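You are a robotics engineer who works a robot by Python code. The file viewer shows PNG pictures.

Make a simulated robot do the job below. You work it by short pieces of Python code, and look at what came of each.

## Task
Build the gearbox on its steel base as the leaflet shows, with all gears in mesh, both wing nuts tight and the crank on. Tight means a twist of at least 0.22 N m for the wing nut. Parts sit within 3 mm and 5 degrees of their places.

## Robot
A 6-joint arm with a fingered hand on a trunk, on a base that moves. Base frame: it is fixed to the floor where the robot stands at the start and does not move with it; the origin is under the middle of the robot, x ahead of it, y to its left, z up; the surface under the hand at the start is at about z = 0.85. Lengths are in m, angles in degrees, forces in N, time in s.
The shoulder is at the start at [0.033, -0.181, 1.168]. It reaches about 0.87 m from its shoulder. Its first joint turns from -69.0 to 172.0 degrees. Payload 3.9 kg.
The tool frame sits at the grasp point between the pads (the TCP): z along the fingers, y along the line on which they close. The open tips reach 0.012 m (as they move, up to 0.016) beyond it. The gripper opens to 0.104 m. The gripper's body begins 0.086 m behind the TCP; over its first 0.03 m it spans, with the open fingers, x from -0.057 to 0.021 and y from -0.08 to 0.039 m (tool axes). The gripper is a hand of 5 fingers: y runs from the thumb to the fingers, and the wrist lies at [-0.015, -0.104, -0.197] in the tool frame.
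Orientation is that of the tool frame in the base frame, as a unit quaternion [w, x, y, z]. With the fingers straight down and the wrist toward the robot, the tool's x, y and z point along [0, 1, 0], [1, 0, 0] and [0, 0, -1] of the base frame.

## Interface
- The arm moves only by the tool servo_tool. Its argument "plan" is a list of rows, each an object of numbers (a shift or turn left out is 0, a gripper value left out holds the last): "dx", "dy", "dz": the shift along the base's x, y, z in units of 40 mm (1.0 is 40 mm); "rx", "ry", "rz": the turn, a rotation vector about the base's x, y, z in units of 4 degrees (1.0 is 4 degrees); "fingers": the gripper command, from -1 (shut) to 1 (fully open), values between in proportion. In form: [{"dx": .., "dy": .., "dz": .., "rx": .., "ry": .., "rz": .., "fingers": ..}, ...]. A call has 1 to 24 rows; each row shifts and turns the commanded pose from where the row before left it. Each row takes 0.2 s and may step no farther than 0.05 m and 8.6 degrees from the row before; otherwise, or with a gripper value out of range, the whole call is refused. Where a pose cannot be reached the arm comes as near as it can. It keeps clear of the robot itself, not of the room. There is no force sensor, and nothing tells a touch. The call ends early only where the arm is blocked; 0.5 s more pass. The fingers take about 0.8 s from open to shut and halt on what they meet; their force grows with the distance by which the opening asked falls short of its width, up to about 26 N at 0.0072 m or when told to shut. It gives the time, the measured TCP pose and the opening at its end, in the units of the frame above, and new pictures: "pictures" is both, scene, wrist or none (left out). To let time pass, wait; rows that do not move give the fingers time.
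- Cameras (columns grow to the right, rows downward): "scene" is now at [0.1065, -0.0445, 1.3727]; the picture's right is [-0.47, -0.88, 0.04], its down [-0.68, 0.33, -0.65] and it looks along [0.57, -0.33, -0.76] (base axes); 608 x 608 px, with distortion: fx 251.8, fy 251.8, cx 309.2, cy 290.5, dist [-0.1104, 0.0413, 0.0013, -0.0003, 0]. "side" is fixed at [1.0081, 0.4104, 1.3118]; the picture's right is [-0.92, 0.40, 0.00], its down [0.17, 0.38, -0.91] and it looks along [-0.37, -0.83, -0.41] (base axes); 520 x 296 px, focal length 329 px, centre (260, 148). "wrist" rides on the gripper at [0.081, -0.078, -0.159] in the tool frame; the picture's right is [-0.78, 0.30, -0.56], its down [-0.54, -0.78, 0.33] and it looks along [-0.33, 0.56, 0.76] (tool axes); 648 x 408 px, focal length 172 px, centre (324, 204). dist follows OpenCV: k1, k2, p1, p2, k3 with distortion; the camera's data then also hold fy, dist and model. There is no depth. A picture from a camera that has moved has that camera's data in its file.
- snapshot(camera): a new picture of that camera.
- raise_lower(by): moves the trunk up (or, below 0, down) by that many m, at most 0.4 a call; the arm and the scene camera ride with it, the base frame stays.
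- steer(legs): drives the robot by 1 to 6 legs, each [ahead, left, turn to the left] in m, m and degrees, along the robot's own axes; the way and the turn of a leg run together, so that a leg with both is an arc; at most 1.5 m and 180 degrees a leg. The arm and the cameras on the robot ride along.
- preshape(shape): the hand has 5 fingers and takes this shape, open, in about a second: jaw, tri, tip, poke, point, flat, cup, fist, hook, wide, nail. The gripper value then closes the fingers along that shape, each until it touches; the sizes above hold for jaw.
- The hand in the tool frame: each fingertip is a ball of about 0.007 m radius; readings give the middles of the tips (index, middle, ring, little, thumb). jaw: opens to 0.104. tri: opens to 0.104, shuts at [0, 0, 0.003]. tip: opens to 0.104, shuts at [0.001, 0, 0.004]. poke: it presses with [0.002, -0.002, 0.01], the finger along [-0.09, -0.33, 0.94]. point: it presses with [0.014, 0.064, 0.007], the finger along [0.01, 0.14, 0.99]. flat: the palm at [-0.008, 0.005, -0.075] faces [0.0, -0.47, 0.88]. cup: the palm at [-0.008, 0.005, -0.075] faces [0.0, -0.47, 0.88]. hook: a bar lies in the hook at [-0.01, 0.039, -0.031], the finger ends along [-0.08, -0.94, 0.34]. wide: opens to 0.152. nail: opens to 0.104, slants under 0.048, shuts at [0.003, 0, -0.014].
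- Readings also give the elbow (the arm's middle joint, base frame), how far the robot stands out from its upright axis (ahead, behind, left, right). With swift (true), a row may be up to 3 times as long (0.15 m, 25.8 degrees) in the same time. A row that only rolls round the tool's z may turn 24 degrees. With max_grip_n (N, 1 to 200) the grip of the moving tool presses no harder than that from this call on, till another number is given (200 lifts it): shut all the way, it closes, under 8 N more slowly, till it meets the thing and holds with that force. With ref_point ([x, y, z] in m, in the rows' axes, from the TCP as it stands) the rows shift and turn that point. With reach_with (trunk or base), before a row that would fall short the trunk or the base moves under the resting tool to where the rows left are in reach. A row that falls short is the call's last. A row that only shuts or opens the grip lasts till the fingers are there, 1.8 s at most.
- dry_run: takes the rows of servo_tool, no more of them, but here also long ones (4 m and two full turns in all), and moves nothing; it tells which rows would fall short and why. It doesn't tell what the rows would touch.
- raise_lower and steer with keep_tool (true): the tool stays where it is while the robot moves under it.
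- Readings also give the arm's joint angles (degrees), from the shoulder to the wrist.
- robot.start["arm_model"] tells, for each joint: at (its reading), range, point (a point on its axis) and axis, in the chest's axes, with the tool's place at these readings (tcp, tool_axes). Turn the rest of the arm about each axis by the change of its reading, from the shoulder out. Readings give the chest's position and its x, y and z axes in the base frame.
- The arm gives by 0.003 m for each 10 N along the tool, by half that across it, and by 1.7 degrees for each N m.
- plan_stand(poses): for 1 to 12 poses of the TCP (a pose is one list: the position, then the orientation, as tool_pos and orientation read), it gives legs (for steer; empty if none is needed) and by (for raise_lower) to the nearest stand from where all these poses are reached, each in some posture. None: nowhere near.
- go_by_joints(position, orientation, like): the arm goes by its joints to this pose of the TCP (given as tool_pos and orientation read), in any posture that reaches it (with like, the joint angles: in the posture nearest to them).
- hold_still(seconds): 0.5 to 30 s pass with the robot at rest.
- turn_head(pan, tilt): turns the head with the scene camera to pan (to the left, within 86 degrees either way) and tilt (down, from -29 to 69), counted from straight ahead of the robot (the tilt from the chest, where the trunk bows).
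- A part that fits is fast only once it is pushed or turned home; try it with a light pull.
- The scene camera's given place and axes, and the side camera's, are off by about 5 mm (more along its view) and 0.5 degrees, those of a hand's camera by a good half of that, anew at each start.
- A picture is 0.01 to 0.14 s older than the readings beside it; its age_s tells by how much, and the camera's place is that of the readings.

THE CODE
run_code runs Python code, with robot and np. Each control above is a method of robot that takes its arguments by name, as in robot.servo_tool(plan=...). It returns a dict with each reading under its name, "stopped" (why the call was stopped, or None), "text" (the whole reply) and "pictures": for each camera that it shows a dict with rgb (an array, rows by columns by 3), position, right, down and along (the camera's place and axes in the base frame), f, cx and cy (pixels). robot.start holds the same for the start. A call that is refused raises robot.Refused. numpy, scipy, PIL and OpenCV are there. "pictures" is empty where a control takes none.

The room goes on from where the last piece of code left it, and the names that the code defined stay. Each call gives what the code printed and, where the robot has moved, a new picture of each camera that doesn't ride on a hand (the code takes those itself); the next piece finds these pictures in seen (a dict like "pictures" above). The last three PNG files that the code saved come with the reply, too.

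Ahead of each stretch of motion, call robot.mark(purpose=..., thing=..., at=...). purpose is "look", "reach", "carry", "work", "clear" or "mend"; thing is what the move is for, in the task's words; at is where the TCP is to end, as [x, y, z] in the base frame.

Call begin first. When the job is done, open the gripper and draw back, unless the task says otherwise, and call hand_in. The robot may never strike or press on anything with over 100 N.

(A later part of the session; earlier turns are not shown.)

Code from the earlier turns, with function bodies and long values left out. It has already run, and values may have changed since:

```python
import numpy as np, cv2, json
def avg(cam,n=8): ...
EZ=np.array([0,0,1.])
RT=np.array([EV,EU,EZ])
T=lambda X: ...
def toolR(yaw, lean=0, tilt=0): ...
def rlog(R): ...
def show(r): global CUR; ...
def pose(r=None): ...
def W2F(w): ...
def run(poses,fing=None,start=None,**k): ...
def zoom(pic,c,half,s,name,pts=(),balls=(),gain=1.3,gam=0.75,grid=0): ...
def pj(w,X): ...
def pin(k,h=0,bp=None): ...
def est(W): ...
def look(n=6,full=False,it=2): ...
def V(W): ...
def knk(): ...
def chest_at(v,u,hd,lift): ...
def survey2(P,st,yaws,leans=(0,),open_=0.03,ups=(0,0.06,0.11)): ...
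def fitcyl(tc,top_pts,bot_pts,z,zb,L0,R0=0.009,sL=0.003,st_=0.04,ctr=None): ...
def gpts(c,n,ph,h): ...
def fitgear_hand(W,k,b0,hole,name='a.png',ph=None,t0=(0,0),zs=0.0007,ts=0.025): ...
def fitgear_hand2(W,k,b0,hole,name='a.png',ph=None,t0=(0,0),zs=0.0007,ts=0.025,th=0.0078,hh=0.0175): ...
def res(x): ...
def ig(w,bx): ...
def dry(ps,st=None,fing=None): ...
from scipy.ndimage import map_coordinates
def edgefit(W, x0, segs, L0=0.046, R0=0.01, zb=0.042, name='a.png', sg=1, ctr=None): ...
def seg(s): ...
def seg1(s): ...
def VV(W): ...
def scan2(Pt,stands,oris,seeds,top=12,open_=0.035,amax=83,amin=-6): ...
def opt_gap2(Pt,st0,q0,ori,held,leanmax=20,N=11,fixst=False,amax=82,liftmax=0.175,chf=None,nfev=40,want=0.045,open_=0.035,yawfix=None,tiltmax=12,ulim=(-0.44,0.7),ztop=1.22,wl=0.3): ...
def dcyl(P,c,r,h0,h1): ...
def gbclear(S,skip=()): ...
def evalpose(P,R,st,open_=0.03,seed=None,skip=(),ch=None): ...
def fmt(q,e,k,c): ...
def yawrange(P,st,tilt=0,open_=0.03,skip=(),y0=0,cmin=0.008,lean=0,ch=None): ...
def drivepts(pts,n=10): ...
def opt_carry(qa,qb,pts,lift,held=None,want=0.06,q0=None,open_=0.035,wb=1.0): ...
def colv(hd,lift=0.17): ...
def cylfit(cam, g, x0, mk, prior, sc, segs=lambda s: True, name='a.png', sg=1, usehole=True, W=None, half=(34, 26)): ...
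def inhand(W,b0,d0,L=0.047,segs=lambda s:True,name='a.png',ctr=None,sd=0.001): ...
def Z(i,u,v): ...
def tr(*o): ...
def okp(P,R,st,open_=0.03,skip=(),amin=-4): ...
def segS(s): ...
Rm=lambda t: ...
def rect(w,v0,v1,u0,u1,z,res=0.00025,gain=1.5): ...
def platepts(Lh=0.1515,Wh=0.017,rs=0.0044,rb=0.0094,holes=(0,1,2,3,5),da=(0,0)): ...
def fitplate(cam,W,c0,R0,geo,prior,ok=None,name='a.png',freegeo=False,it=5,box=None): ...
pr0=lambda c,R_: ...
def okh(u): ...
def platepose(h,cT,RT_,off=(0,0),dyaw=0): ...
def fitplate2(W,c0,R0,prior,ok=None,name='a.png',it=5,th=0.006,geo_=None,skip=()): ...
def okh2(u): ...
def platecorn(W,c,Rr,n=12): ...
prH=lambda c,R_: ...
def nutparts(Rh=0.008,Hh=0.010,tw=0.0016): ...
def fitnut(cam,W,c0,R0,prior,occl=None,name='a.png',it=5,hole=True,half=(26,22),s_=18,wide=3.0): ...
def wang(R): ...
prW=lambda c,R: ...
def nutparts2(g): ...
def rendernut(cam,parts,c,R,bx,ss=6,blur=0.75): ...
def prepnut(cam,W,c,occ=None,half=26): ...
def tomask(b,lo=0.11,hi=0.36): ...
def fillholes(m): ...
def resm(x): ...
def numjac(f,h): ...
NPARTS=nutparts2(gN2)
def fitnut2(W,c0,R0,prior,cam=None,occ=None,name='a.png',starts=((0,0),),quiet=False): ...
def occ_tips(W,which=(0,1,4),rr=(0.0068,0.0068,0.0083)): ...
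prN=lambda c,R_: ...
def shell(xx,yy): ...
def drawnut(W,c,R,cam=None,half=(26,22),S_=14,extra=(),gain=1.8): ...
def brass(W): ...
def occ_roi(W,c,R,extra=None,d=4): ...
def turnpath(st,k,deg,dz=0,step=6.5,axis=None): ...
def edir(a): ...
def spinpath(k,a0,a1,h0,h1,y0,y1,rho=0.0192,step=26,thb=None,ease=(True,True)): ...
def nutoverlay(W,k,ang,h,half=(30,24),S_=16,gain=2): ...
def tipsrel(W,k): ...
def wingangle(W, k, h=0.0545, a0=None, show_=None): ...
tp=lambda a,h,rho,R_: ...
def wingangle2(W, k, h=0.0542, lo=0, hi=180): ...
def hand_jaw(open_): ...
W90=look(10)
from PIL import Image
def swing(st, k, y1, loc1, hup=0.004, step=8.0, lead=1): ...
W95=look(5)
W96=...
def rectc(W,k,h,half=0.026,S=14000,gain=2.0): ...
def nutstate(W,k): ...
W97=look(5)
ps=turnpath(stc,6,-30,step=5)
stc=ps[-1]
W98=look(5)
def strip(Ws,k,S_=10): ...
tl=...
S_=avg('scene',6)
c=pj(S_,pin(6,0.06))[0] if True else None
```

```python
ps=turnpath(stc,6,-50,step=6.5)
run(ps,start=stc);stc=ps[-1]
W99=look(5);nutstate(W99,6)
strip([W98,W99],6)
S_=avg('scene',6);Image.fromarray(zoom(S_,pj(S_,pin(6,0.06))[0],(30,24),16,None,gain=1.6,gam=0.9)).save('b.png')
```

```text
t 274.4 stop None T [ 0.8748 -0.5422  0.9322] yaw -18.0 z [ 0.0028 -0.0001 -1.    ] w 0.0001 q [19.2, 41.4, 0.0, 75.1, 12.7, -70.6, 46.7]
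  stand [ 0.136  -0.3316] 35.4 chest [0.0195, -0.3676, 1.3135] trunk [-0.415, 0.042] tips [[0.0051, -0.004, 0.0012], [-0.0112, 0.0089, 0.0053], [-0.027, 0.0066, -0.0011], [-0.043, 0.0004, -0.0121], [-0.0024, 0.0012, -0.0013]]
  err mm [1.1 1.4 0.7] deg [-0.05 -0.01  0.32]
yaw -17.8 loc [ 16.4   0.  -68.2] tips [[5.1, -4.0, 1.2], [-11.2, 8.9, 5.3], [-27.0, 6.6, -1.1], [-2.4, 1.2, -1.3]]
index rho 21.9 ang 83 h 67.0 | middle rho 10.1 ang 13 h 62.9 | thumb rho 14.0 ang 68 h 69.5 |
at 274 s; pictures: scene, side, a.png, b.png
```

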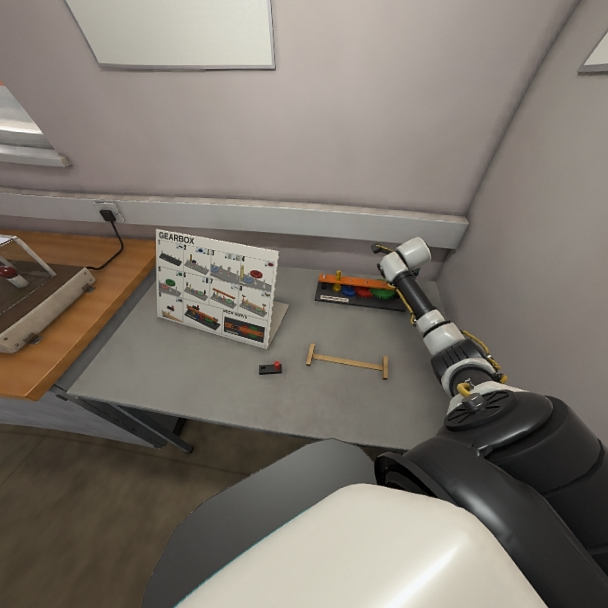

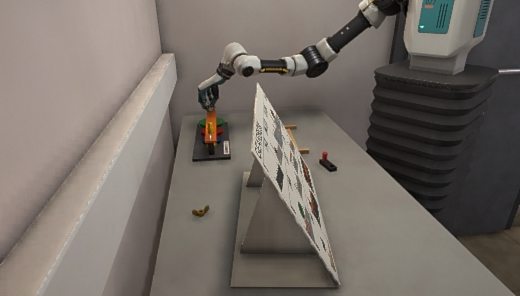

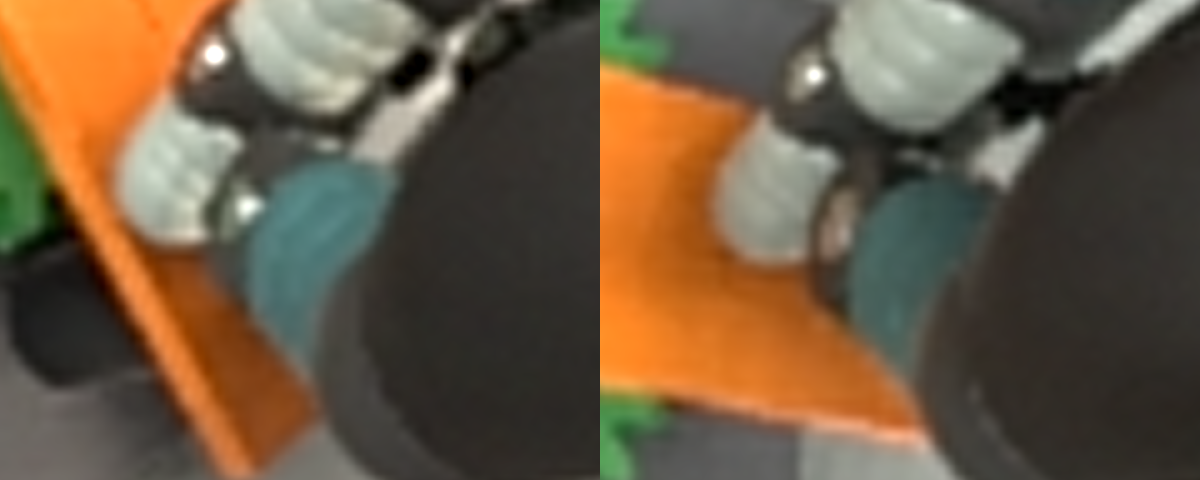

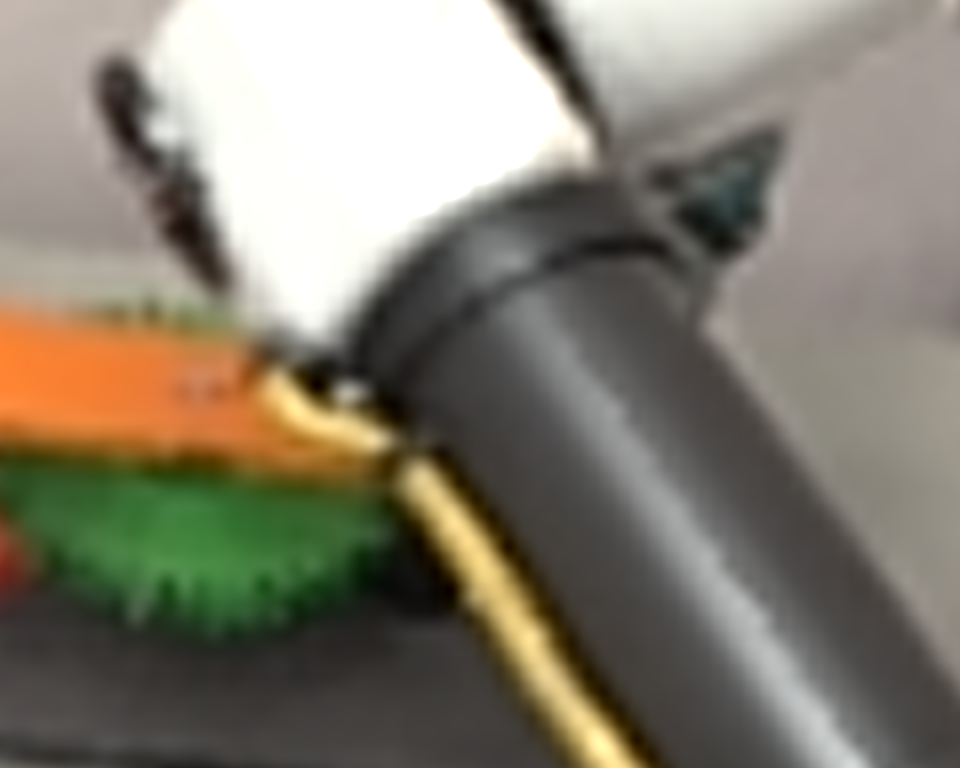

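```python
ps=turnpath(stc,6,-58,step=6.5)
if dry(ps,stc):
    run(ps,start=stc);stc=ps[-1]
    W100=look(5);nutstate(W100,6)
    strip([W99,W100],6)
```

```text
dry: every row is in reach
t 276.9 stop None T [ 0.8865 -0.5563  0.9332] yaw -76.3 z [ 0.0005 -0.0019 -1.    ] w 0.0001 q [49.1, 28.5, 0.0, 33.5, -19.1, -85.9, 91.3]
  stand [ 0.1361 -0.3315] 35.4 chest [0.0197, -0.3688, 1.3125] trunk [-0.415, 0.042] tips [[0.0053, -0.003, 0.0026], [-0.0119, 0.0093, 0.007], [-0.0266, 0.0049, -0.0011], [-0.043, 0.0004, -0.0121], [-0.003, 0.0027, -0.0007]]
  err mm [ 2.6 -1.7  1.7] deg [-0.    0.09 -0.  ]
yaw -76.4 loc [ 17.8   2.5 -70.6] tips [[5.3, -3.0, 2.6], [-11.9, 9.3, 7.0], [-26.6, 4.9, -1.1], [-3.0, 2.7, -0.7]]
index rho 23.1 ang 15 h 68.0 | middle rho 13.1 ang -50 h 63.6 | thumb rho 15.6 ang -5 h 71.3 |
at 277 s; pictures: scene, side, a.png
```

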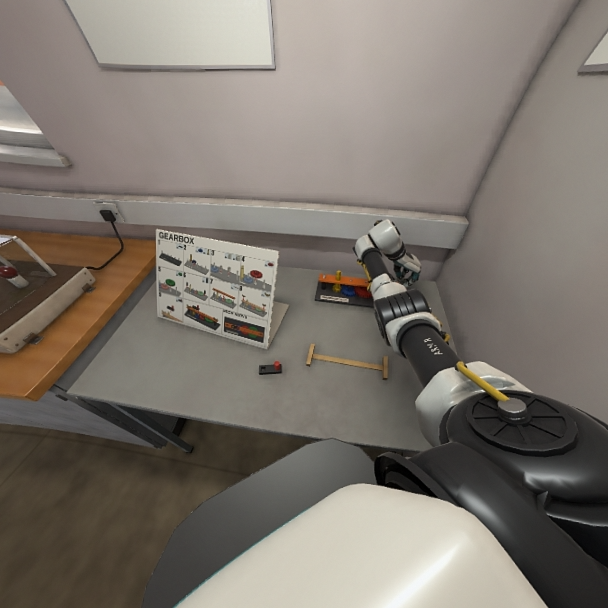

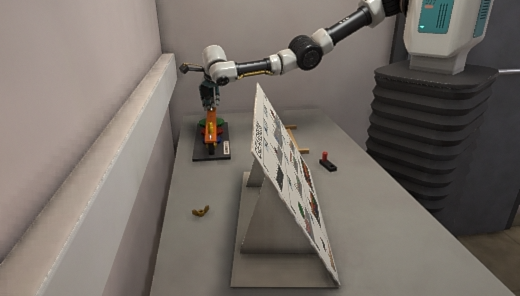

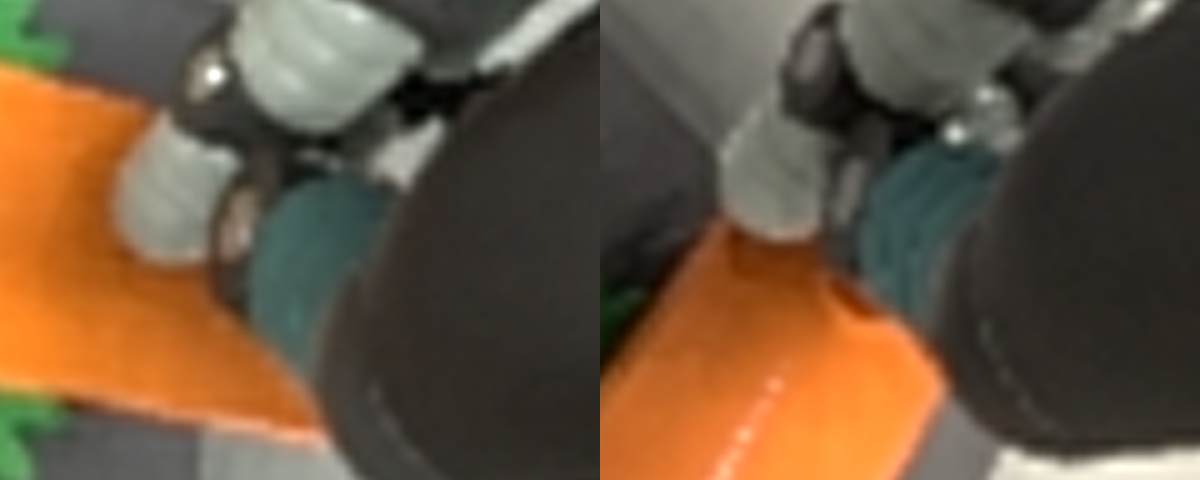

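```python
show(robot.servo_tool(plan=[dict(fingers=W2F(0.054))]))
W101=look(8);nutstate(W101,6)
Image.fromarray(np.vstack([np.hstack([rectc(W,6,h,S=11000) for W in (W95,W101)]) for h in (0.0633,0.054)])).save('a.png')
```

```text
t 278.5 stop None T [ 0.8844 -0.5547  0.932 ] yaw -76.3 z [ 0.  0. -1.] w 0.0528 q [49.0, 28.5, 0.0, 33.5, -18.9, -86.0, 91.3]
  stand [ 0.1359 -0.3316] 35.4 chest [0.0185, -0.368, 1.3137] trunk [-0.415, 0.042] tips [[0.0059, 0.0337, 0.004], [-0.0105, 0.0334, 0.0046], [-0.0283, 0.035, -0.0001], [-0.0435, 0.0362, -0.0117], [0.0, -0.0348, 0.0036]]
yaw -76.4 loc [ 16.    0.9 -69.9] tips [[5.9, 33.7, 4.0], [-10.5, 33.4, 4.6], [-28.3, 35.0, -0.1], [0.0, -34.8, 3.6]]
index rho 40.9 ang -44 h 65.9 | middle rho 34.7 ang -67 h 65.3 | thumb rho 37.5 ang 78 h 66.3 |
at 279 s; pictures: scene, side, a.png
```

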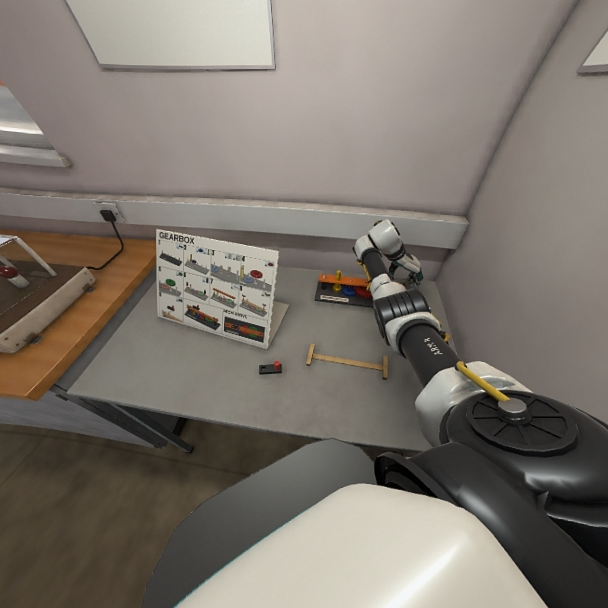

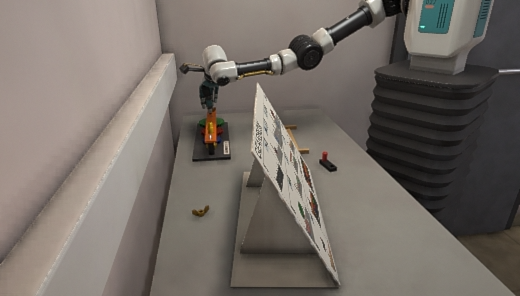

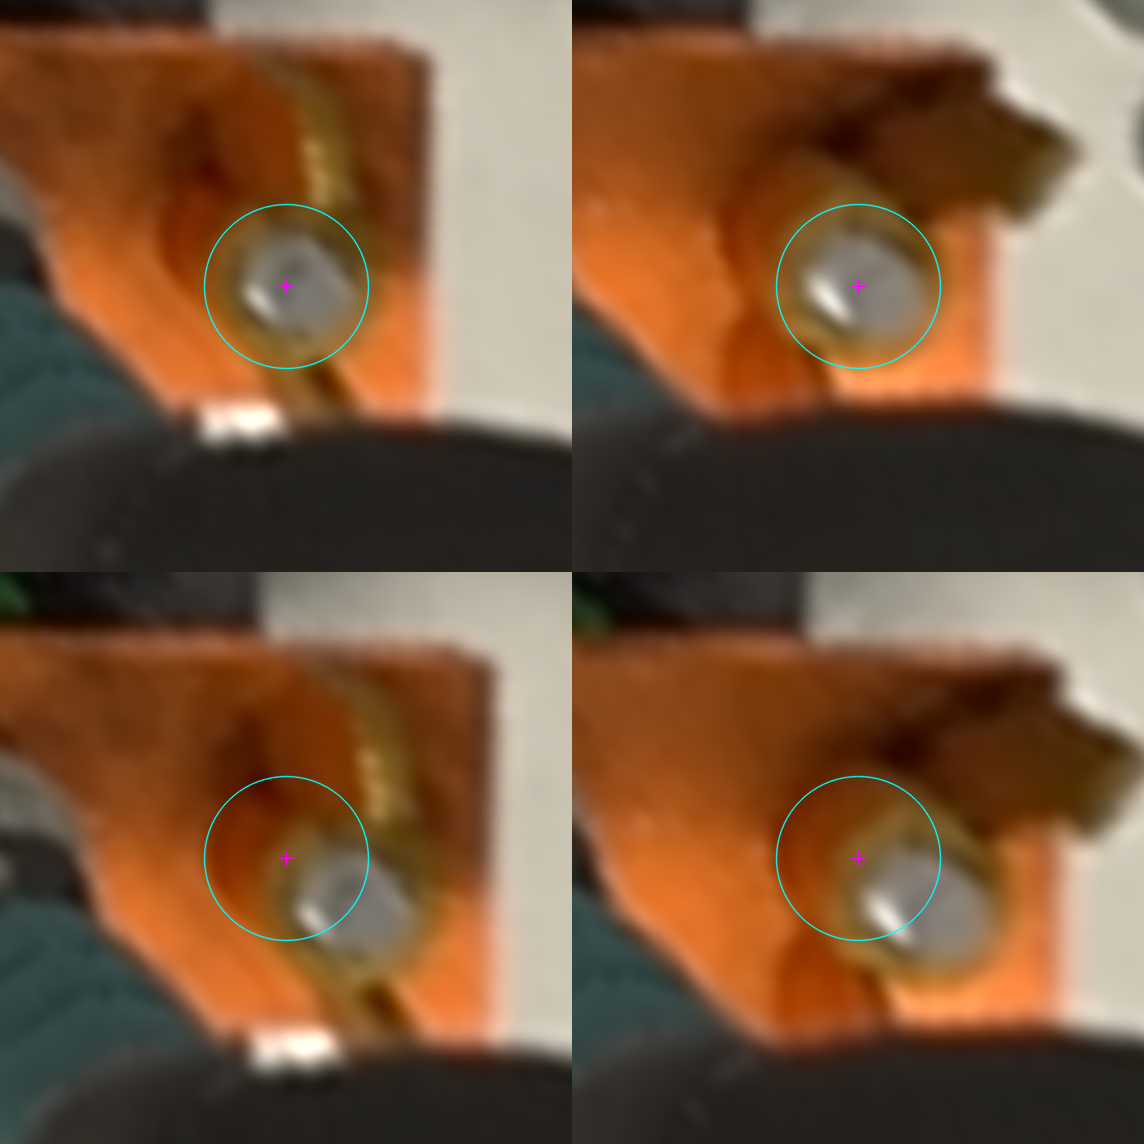

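```python
def rectv(W,k,h,half=0.016,S=9000,gain=1.8,raw=False):
    w=V(W);n=int(2*half*S);g=(np.arange(n)+.5)/S-half
    d=pin(k,h)-w['position'];tn=np.hypot(*d[:2])/-d[2];d[2]=0;d/=np.linalg.norm(d);l=np.cross(EZ,d)
    A,B=np.meshgrid(g,g);P=pin(k,h)+(-B.reshape(-1,1))*d+(-A.reshape(-1,1))*l
    u=pj(w,P);F=W['f32'].astype(np.float32)
    im=np.stack([map_coordinates(F[...,c],u[:,::-1].T,order=3) for c in range(3)],-1).reshape(n,n,3)
    if raw:return im,tn
    im=np.clip(255*(np.clip(im,0,None)*gain/255)**0.9,0,255).astype(np.uint8).copy()
    return im,tn
tl=[]
for i in list(range(76,90))+[95,96,97,101]:
    n='W%d'%i
    if n not in globals():continue
    W=globals()[n];p,R=est(W)
    if np.linalg.norm(p-pin(6,0.07))>0.12:continue
    im,tn=rectv(W,6,0.0679);cv2.putText(im,'%s %.2f'%(n,tn),(3,16),0,0.55,(255,255,255),2)
    for mm in (4,8,-4,-8):cv2.line(im,(0,144-mm*9),(14,144-mm*9),(0,255,255),1)
    tl.append(im)
while len(tl)%5:tl.append(np.zeros_like(tl[0]))
Image.fromarray(np.vstack([np.hstack(tl[i:i+5]) for i in range(0,len(tl),5)])).save('a.png')
```

```text
at 279 s; pictures: a.png
```

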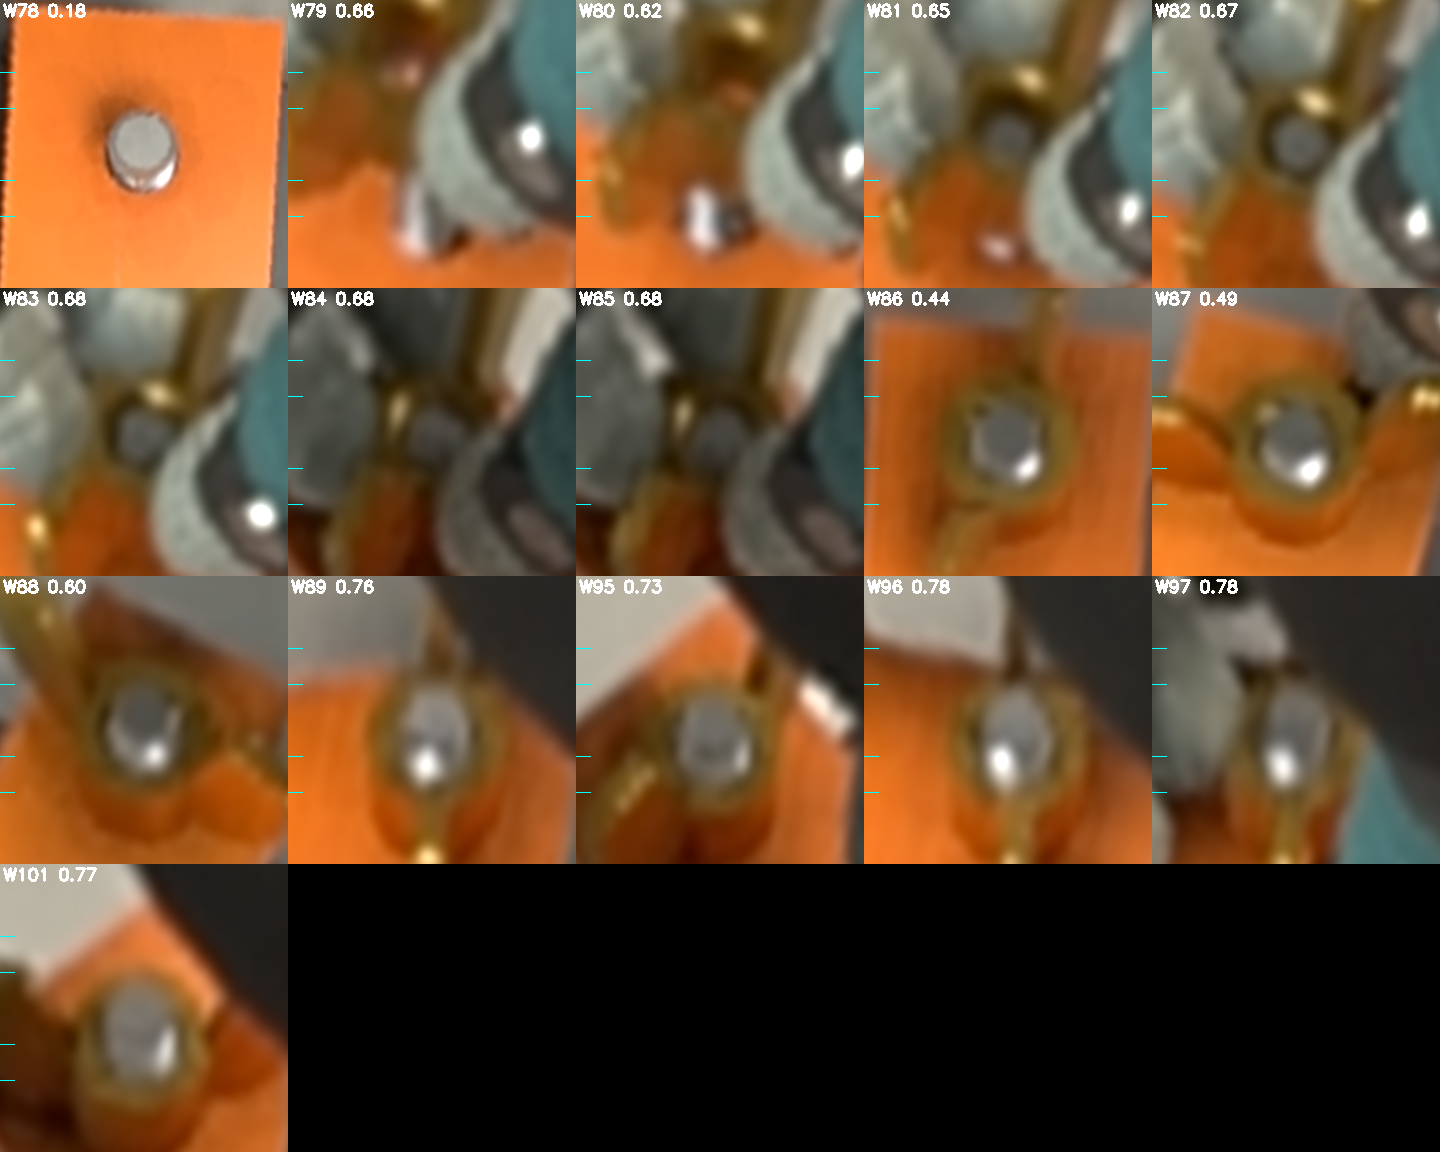

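```python
a=wingangle2(W101,6,lo=110,hi=170)
st=est(W101)
ps=swing(st,6,50,(0.0132,0.0,0.0695))
robot.mark(purpose='work',thing='right wing nut',at=list(map(float,ps[-1][0])))
if dry(ps,st):
    run(ps,start=st)
    W102=look(6);nutstate(W102,6);a=wingangle2(W102,6,lo=110,hi=170)
    stc=est(W102)
    Image.fromarray(np.hstack([rectc(W102,6,0.0633,S=10000),rectc(W102,6,0.054,S=10000)])).save('a.png')
```

```text
wings at 146 (score 0.25)
dry: every row is in reach
t 282.4 stop None T [ 0.8577 -0.5485  0.9318] yaw 50.1 z [-0.0054  0.0032 -1.    ] w 0.0536 q [21.3, 55.1, 0.0, 64.4, 72.7, -65.5, -39.4]
  stand [ 0.136  -0.3316] 35.4 chest [0.0174, -0.3688, 1.3139] trunk [-0.415, 0.042] tips [[0.0059, 0.0337, 0.004], [-0.0105, 0.0334, 0.0046], [-0.0283, 0.035, -0.0001], [-0.0427, 0.0373, -0.0124], [0.0, -0.0348, 0.0036]]
  err mm [-1.1  1.3 -0.7] deg [0.19 0.31 0.12]
yaw 50.2 loc [ 14.9  -0.1 -68.2] tips [[5.9, 33.7, 4.0], [-10.5, 33.4, 4.6], [-28.3, 35.0, -0.1], [0.0, -34.8, 3.6]]
index rho 39.4 ang 82 h 64.3 | middle rho 33.6 ang 57 h 63.6 | thumb rho 37.8 ang -153 h 64.7 | 
wings at 169 (score 0.17)
at 282 s; pictures: scene, side, a.png
```

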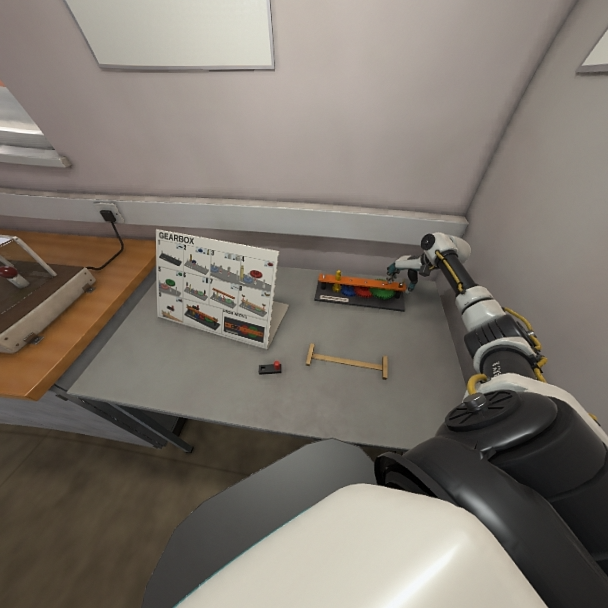

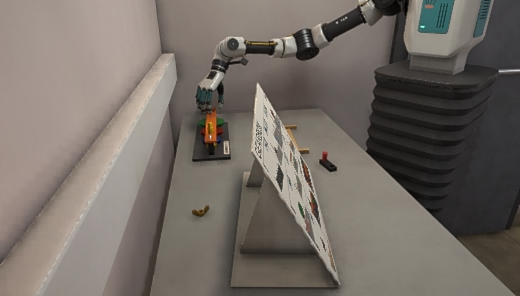

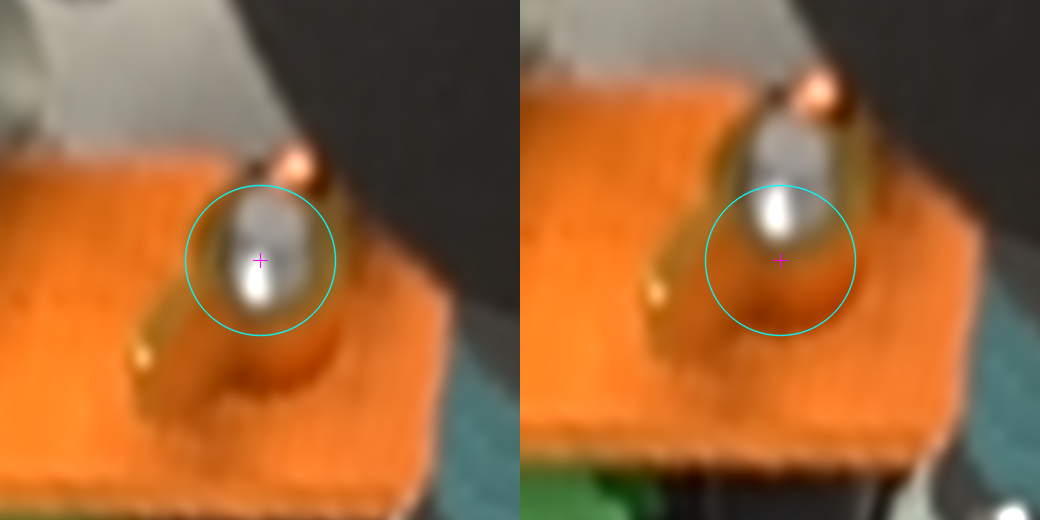

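```python
robot.mark(purpose='work',thing='right wing nut',at=list(map(float,pin(6,0.0692)+toolR(-78)[:,0]*0.0145)))
show(robot.servo_tool(plan=[dict(fingers=-1.0)]))
W103=look(4);nutstate(W103,6)
ps=turnpath(stc,6,-64,step=7)
run(ps,start=stc);stc=ps[-1]
W104=look(4);nutstate(W104,6)
strip([W103,W104],6)
```

```text
t 285.2 stop None T [ 0.8563 -0.548   0.9285] yaw 50.4 z [-0.0039  0.0008 -1.    ] w 0.0014 q [21.0, 55.0, 0.0, 64.5, 72.8, -65.3, -39.5]
  stand [ 0.1359 -0.3316] 35.4 chest [0.0159, -0.3689, 1.3133] trunk [-0.415, 0.042] tips [[0.0049, 0.0004, 0.003], [-0.0115, 0.0115, 0.0028], [-0.027, 0.005, -0.0004], [-0.0434, 0.0047, -0.0118], [-0.0006, -0.0012, 0.001]]
yaw 50.4 loc [ 16.6   0.7 -66.2] tips [[4.9, 0.4, 3.0], [-11.5, 11.5, 2.8], [-27.0, 5.0, -0.4], [-0.6, -1.2, 1.0]]
index rho 21.2 ang 138 h 63.3 | middle rho 13.0 ang 72 h 63.5 | thumb rho 15.7 ang 142 h 65.3 | 
t 287.9 stop None T [ 0.8722 -0.5405  0.9301] yaw -12.9 z [-0.0015  0.0042 -1.    ] w 0.0008 q [17.7, 42.7, 0.0, 76.1, 16.7, -68.5, 42.4]
  stand [ 0.1359 -0.3316] 35.4 chest [0.0185, -0.368, 1.3136] trunk [-0.415, 0.042] tips [[0.0045, -0.0032, 0.0022], [-0.0122, 0.0127, 0.0037], [-0.029, 0.0064, 0.0004], [-0.0433, 0.004, -0.0122], [-0.0021, -0.0025, 0.0004]]
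  err mm [-0.1  3.6 -1.2] deg [0.01 0.11 0.86]
yaw -12.9 loc [ 17.8  -1.2 -65.9] tips [[4.5, -3.2, 2.2], [-12.2, 12.7, 3.7], [-29.0, 6.4, 0.4], [-2.1, -2.5, 0.4]]
index rho 22.5 ang 88 h 63.8 | middle rho 12.9 ang 12 h 62.2 | thumb rho 15.9 ang 90 h 65.6 |
at 288 s; pictures: scene, side, a.png
```

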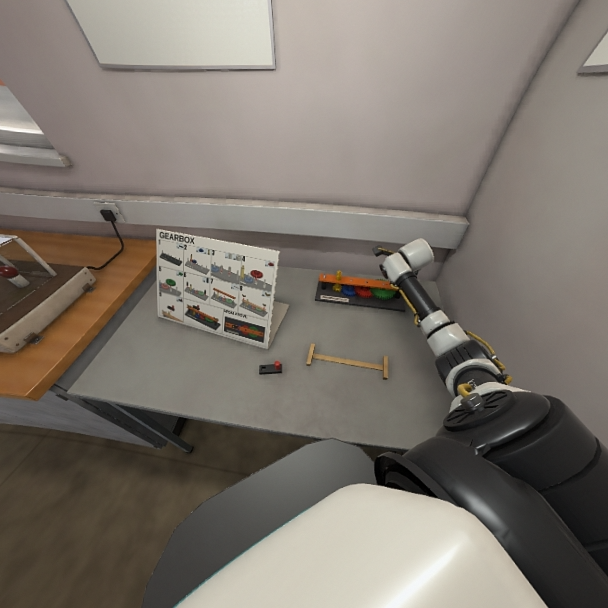

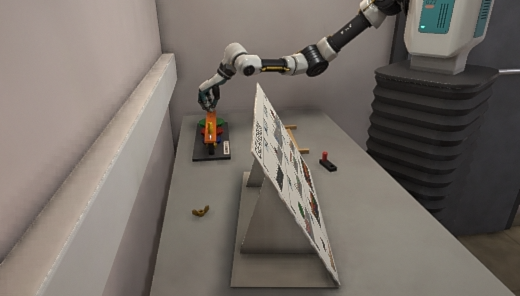

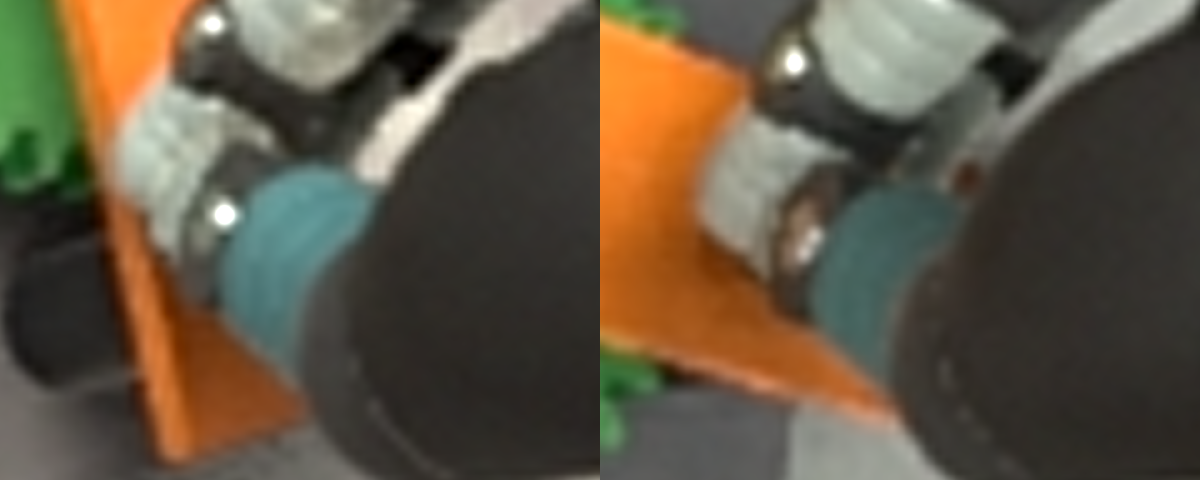

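```python
ps=turnpath(stc,6,-15,step=4)
run(ps,start=stc);stc=ps[-1]
W105=look(4);nutstate(W105,6)
strip([W104,W105],6)
```

```text
t 289.2 stop None T [ 0.8767 -0.5402  0.929 ] yaw -28.0 z [-0.0066  0.005  -1.    ] w 0.0019 q [23.0, 38.1, 0.0, 71.2, 5.9, -74.9, 54.1]
  stand [ 0.136  -0.3316] 35.4 chest [0.0189, -0.3659, 1.3124] trunk [-0.415, 0.042] tips [[0.0054, -0.0041, 0.0006], [-0.0102, 0.0123, 0.0034], [-0.0289, 0.0083, 0.0011], [-0.0433, 0.004, -0.0122], [-0.0017, -0.0041, 0.0005]]
  err mm [ 0.8  5.3 -2.3] deg [0.07 0.46 0.77]
yaw -28.1 loc [ 18.8  -2.7 -65.5] tips [[5.4, -4.1, 0.6], [-10.2, 12.3, 3.4], [-28.9, 8.3, 1.1], [-1.7, -4.1, 0.5]]
index rho 24.9 ang 76 h 64.9 | middle rho 13.3 ang 12 h 62.0 | thumb rho 18.2 ang 82 h 65.0 |
at 289 s; pictures: scene, side, a.png
```

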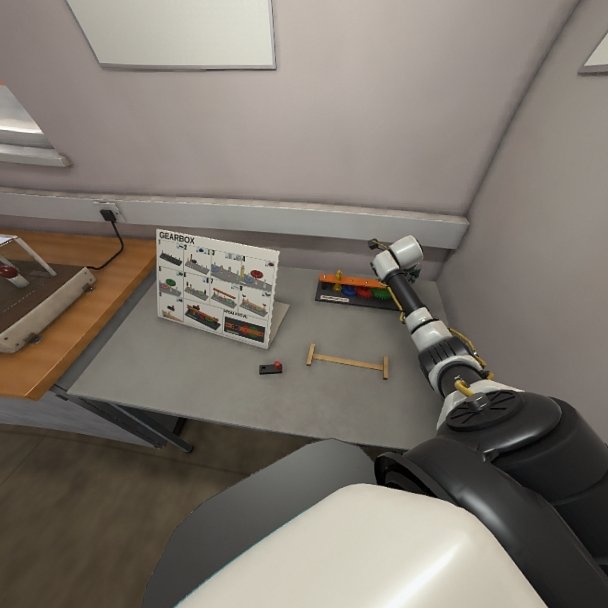

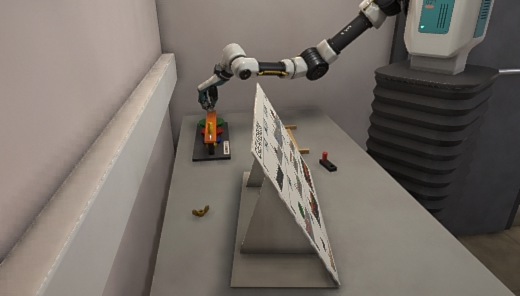

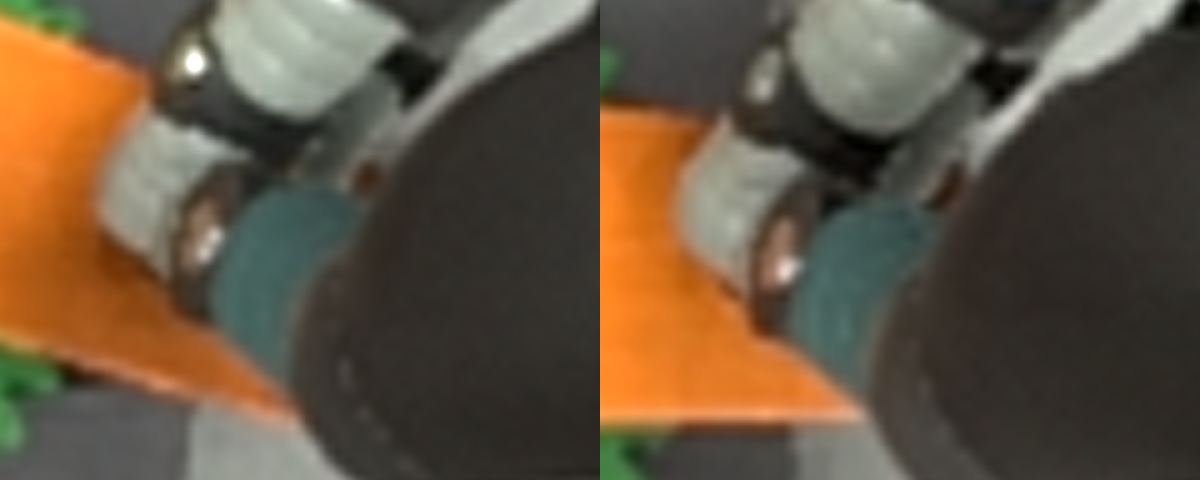

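```python
for n in ['W96','W97','W98','W99','W100','W101','W102','W103','W104','W105']:
    W=globals()[n];p,R=est(W);print(n,'corr',((T(p)-T(W['tp']))*1000).round(1),'rot',np.degrees(RT@rlog(R@W['tR'].T)).round(2))
def load(stc,k,W=None):
    p,R=pose() if W is None else est(W)
    d=p-stc[0];F=np.array([d[0]/0.00015,d[1]/0.00015,d[2]/0.0003]);tz=np.degrees(rlog(R@stc[1].T))[2]/1.7
    print('F',(RT@F).round(0),'tau tcp %.2f'%tz,'tau stud %.2f'%(tz+np.cross(p-pin(k),F)[2]))
load(stc,6,W105)
Image.fromarray(zoom(W105,pj(V(W105),pin(6,0.062))[0],(30,24),16,None,gain=2.5,gam=0.9)).save('a.png')
S_=avg('side',8);Image.fromarray(zoom(S_,pj(S_,pin(6,0.06))[0],(24,20),20,None,gain=2,gam=0.9)).save('b.png')
```

```text
W96 corr [0.9 0.6 0. ] rot [0.05 0.03 0.09]
W97 corr [ 0.2  0.9 -0.4] rot [ 0.05 -0.04  0.01]
W98 corr [-0.3  0.1 -0.2] rot [ 0.02 -0.01  0.14]
W99 corr [-1.  -0.4 -1. ] rot [-0.04 -0.04  0.2 ]
W100 corr [ 0.3 -0.2  0.4] rot [ 0.02 -0.01 -0.05]
W101 corr [ 0.4 -0.7  0.9] rot [-0.08  0.03 -0.08]
W102 corr [-0.  -0.5 -0.5] rot [-0.05 -0.11  0.08]
W103 corr [0.5 0.5 0.8] rot [ 0.13 -0.08  0.02]
W104 corr [-0.3 -0.4 -1.1] rot [-0.06  0.06  0.07]
W105 corr [-0.8 -0.6 -0.5] rot [-0.04  0.03 -0.04]
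F [-0. 31. -9.] tau tcp 0.43 tau stud 0.65
at 289 s; pictures: a.png, b.png
```

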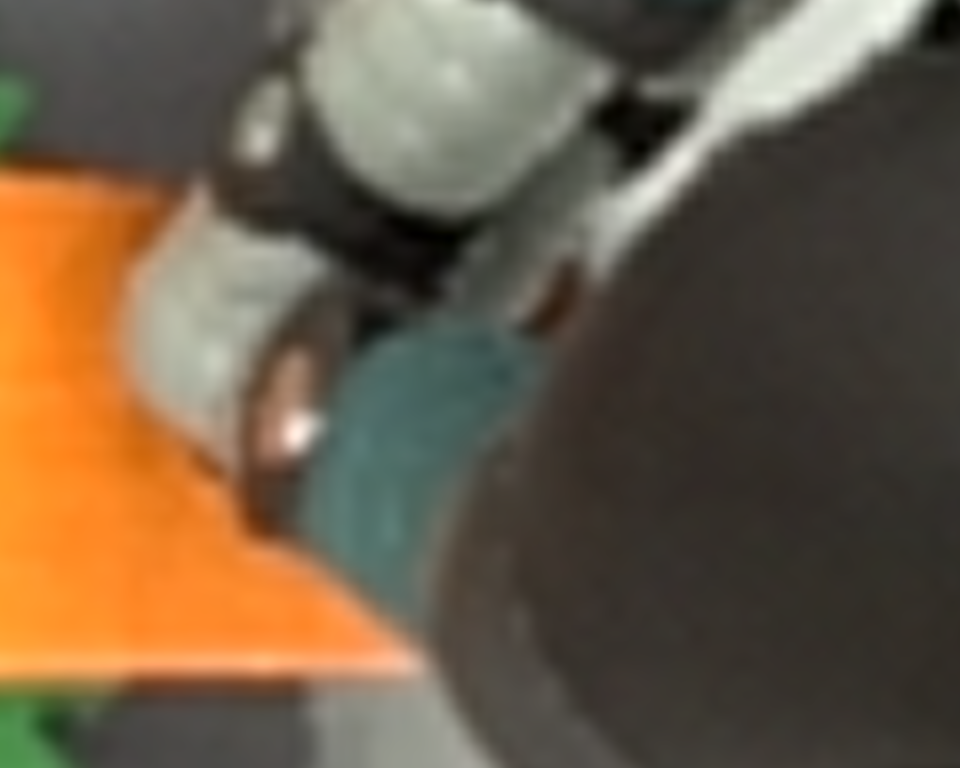

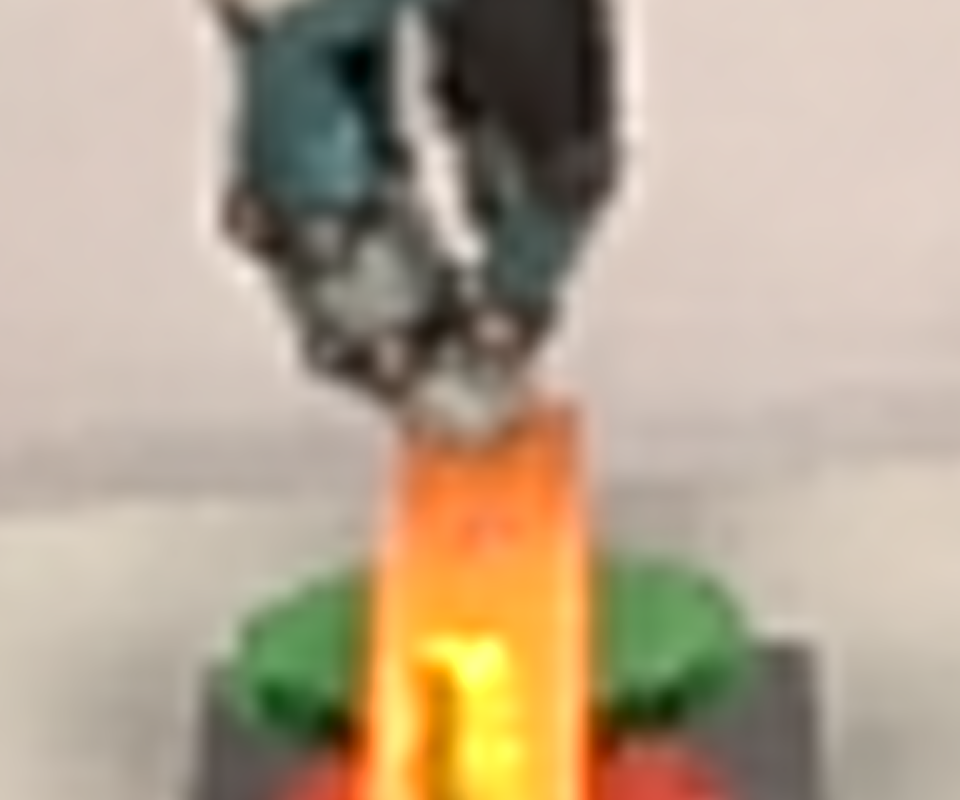

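```python
ps=turnpath(stc,6,-8,step=3)
run(ps,start=stc);stc=ps[-1]
W106=look(5);nutstate(W106,6);load(stc,6,W106)
pl,Rl=pose();print(CUR['orientation'])
```

```text
t 290.4 stop None T [ 0.8772 -0.5409  0.9294] yaw -35.8 z [-0.0078  0.0043 -1.    ] w 0.0012 q [26.2, 35.9, 0.0, 67.7, 0.8, -77.9, 59.8]
  stand [ 0.136  -0.3316] 35.4 chest [0.0192, -0.366, 1.3124] trunk [-0.415, 0.042] tips [[0.0054, -0.0041, 0.0006], [-0.0107, 0.0124, 0.0048], [-0.0278, 0.009, 0.0016], [-0.0433, 0.004, -0.0122], [-0.0017, -0.0041, 0.0005]]
  err mm [-0.4  5.7 -1.9] deg [0.05 0.57 1.  ]
yaw -35.9 loc [ 18.   -2.8 -65.8] tips [[5.4, -4.1, 0.6], [-10.7, 12.4, 4.8], [-27.8, 9.0, 1.6], [-1.7, -4.1, 0.5]]
index rho 24.3 ang 69 h 65.2 | middle rho 12.5 ang 0 h 60.9 | thumb rho 17.6 ang 75 h 65.3 | 
F [ 1. 28. -8.] tau tcp 0.56 tau stud 0.80
[-0.004, 0.943, 0.333, -0.002]
at 290 s; pictures: scene, side
```

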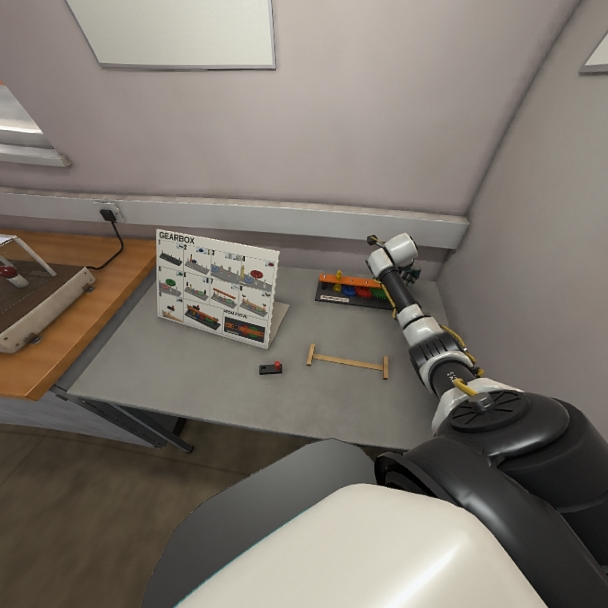

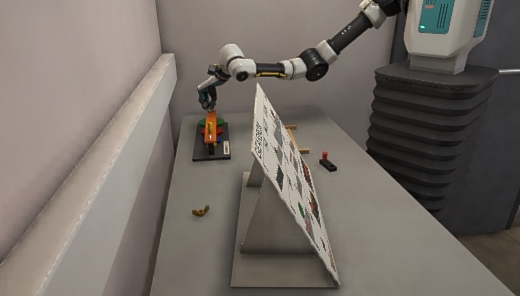

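```python
show(robot.servo_tool(plan=[dict(fingers=W2F(0.054))]))
W107=look(8);nutstate(W107,6);load(est(W107),6,W106)
p,R=pose();print('raw spring',(T(pl-p)*1000).round(1),np.degrees(RT@rlog(Rl@R.T)).round(2))
a=wingangle2(W107,6,lo=0,hi=120)
Image.fromarray(np.hstack([rectc(W107,6,0.0633,S=10000),rectc(W107,6,0.054,S=10000),cv2.resize(rectv(W107,6,0.0679)[0],(520,520))])).save('a.png')
```

```text
t 291.9 stop None T [ 0.8782 -0.5462  0.9325] yaw -36.8 z [ 0.  0. -1.] w 0.0537 q [26.3, 35.9, 0.0, 67.6, 0.0, -78.3, 60.6]
  stand [ 0.136  -0.3317] 35.4 chest [0.017, -0.3681, 1.313] trunk [-0.415, 0.042] tips [[0.0058, 0.034, 0.0033], [-0.0111, 0.0335, 0.0038], [-0.0265, 0.0356, 0.0002], [-0.0422, 0.0365, -0.0115], [-0.0004, -0.0345, 0.0031]]
yaw -36.8 loc [ 14.5  -0.6 -68.6] tips [[5.8, 34.0, 3.3], [-11.1, 33.5, 3.8], [-26.5, 35.6, 0.2], [-0.4, -34.5, 3.1]]
index rho 39.1 ang -5 h 65.2 | middle rho 33.0 ang -31 h 64.8 | thumb rho 37.9 ang 121 h 65.4 | 
F [ 4. 26. -9.] tau tcp 0.58 tau stud 0.74
raw spring [-0.9  5.3 -3.1] [0.25 0.45 0.98]
wings at 87 (score 0.20)
at 292 s; pictures: scene, side, a.png
```

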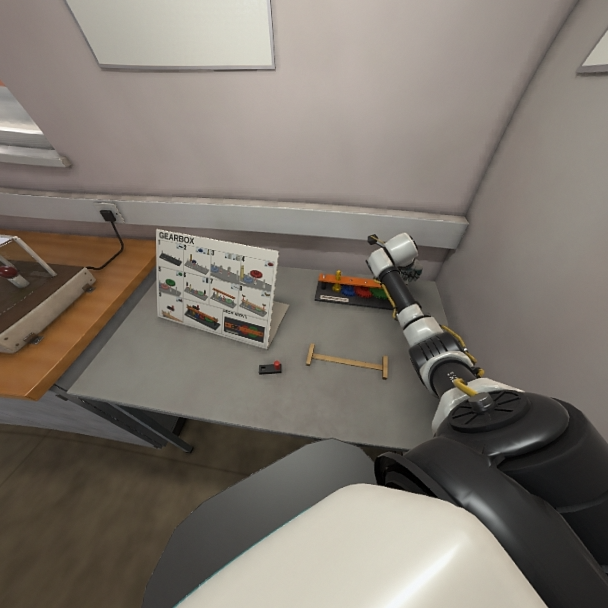

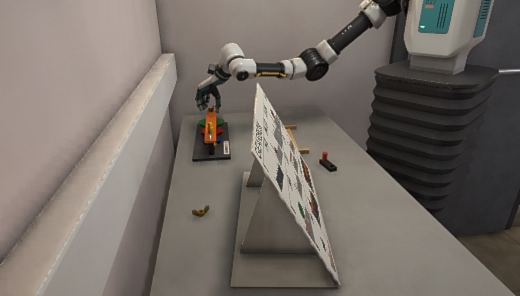

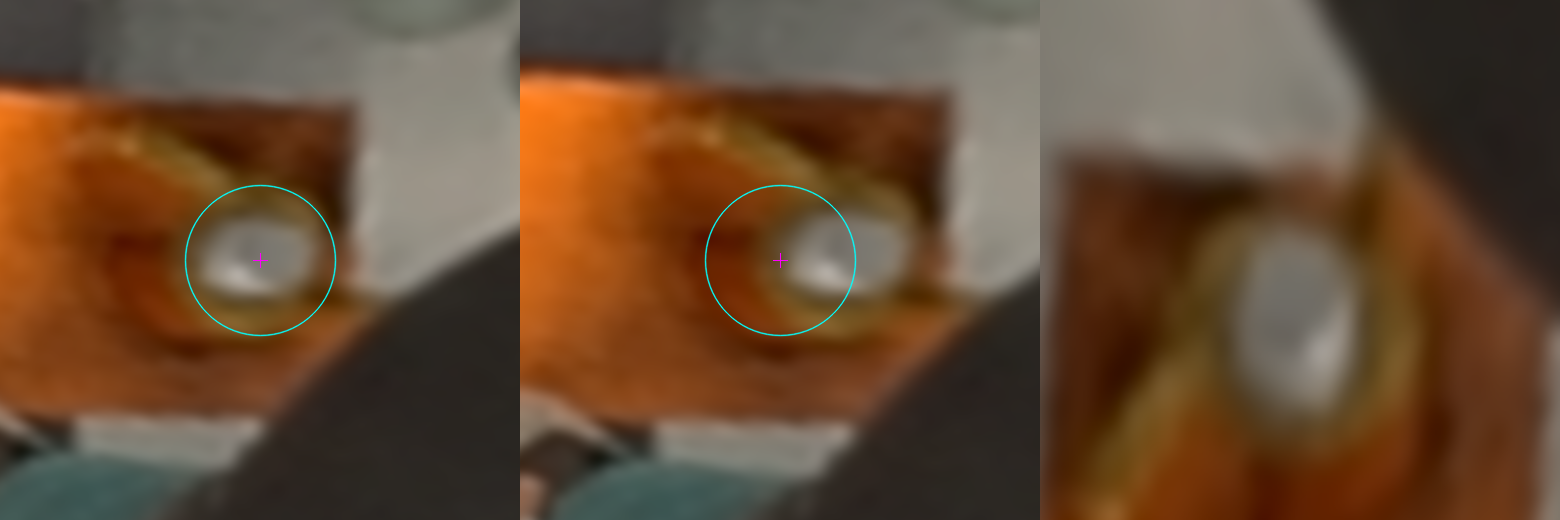

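```python
tl=[nutoverlay(W107,6,a,0.0535,S_=10,gain=2.4) for a in (35,50,62)]+[zoom(W107,pj(V(W107),pin(6,0.0635))[0],(30,24),10,None,gain=2.6,gam=0.9)]
Image.fromarray(np.vstack([np.hstack(tl[:2]),np.hstack(tl[2:])])).save('a.png')
print(NPARTS[1]*1000)
```

```text
[[ 7.     -1.5065  1.4589]
 [ 7.      1.5065  1.4589]
 [12.239  -1.5065  1.4589]
 [12.239   1.5065  1.4589]
 [20.2671 -1.5065  9.5323]
 [20.2671  1.5065  9.5323]
 [20.2671 -1.5065 18.614 ]
 [20.2671  1.5065 18.614 ]
 [12.0242 -1.5065 18.614 ]
 [12.0242  1.5065 18.614 ]
 [ 7.     -1.5065  7.2083]
 [ 7.      1.5065  7.2083]]
at 292 s; pictures: a.png
```

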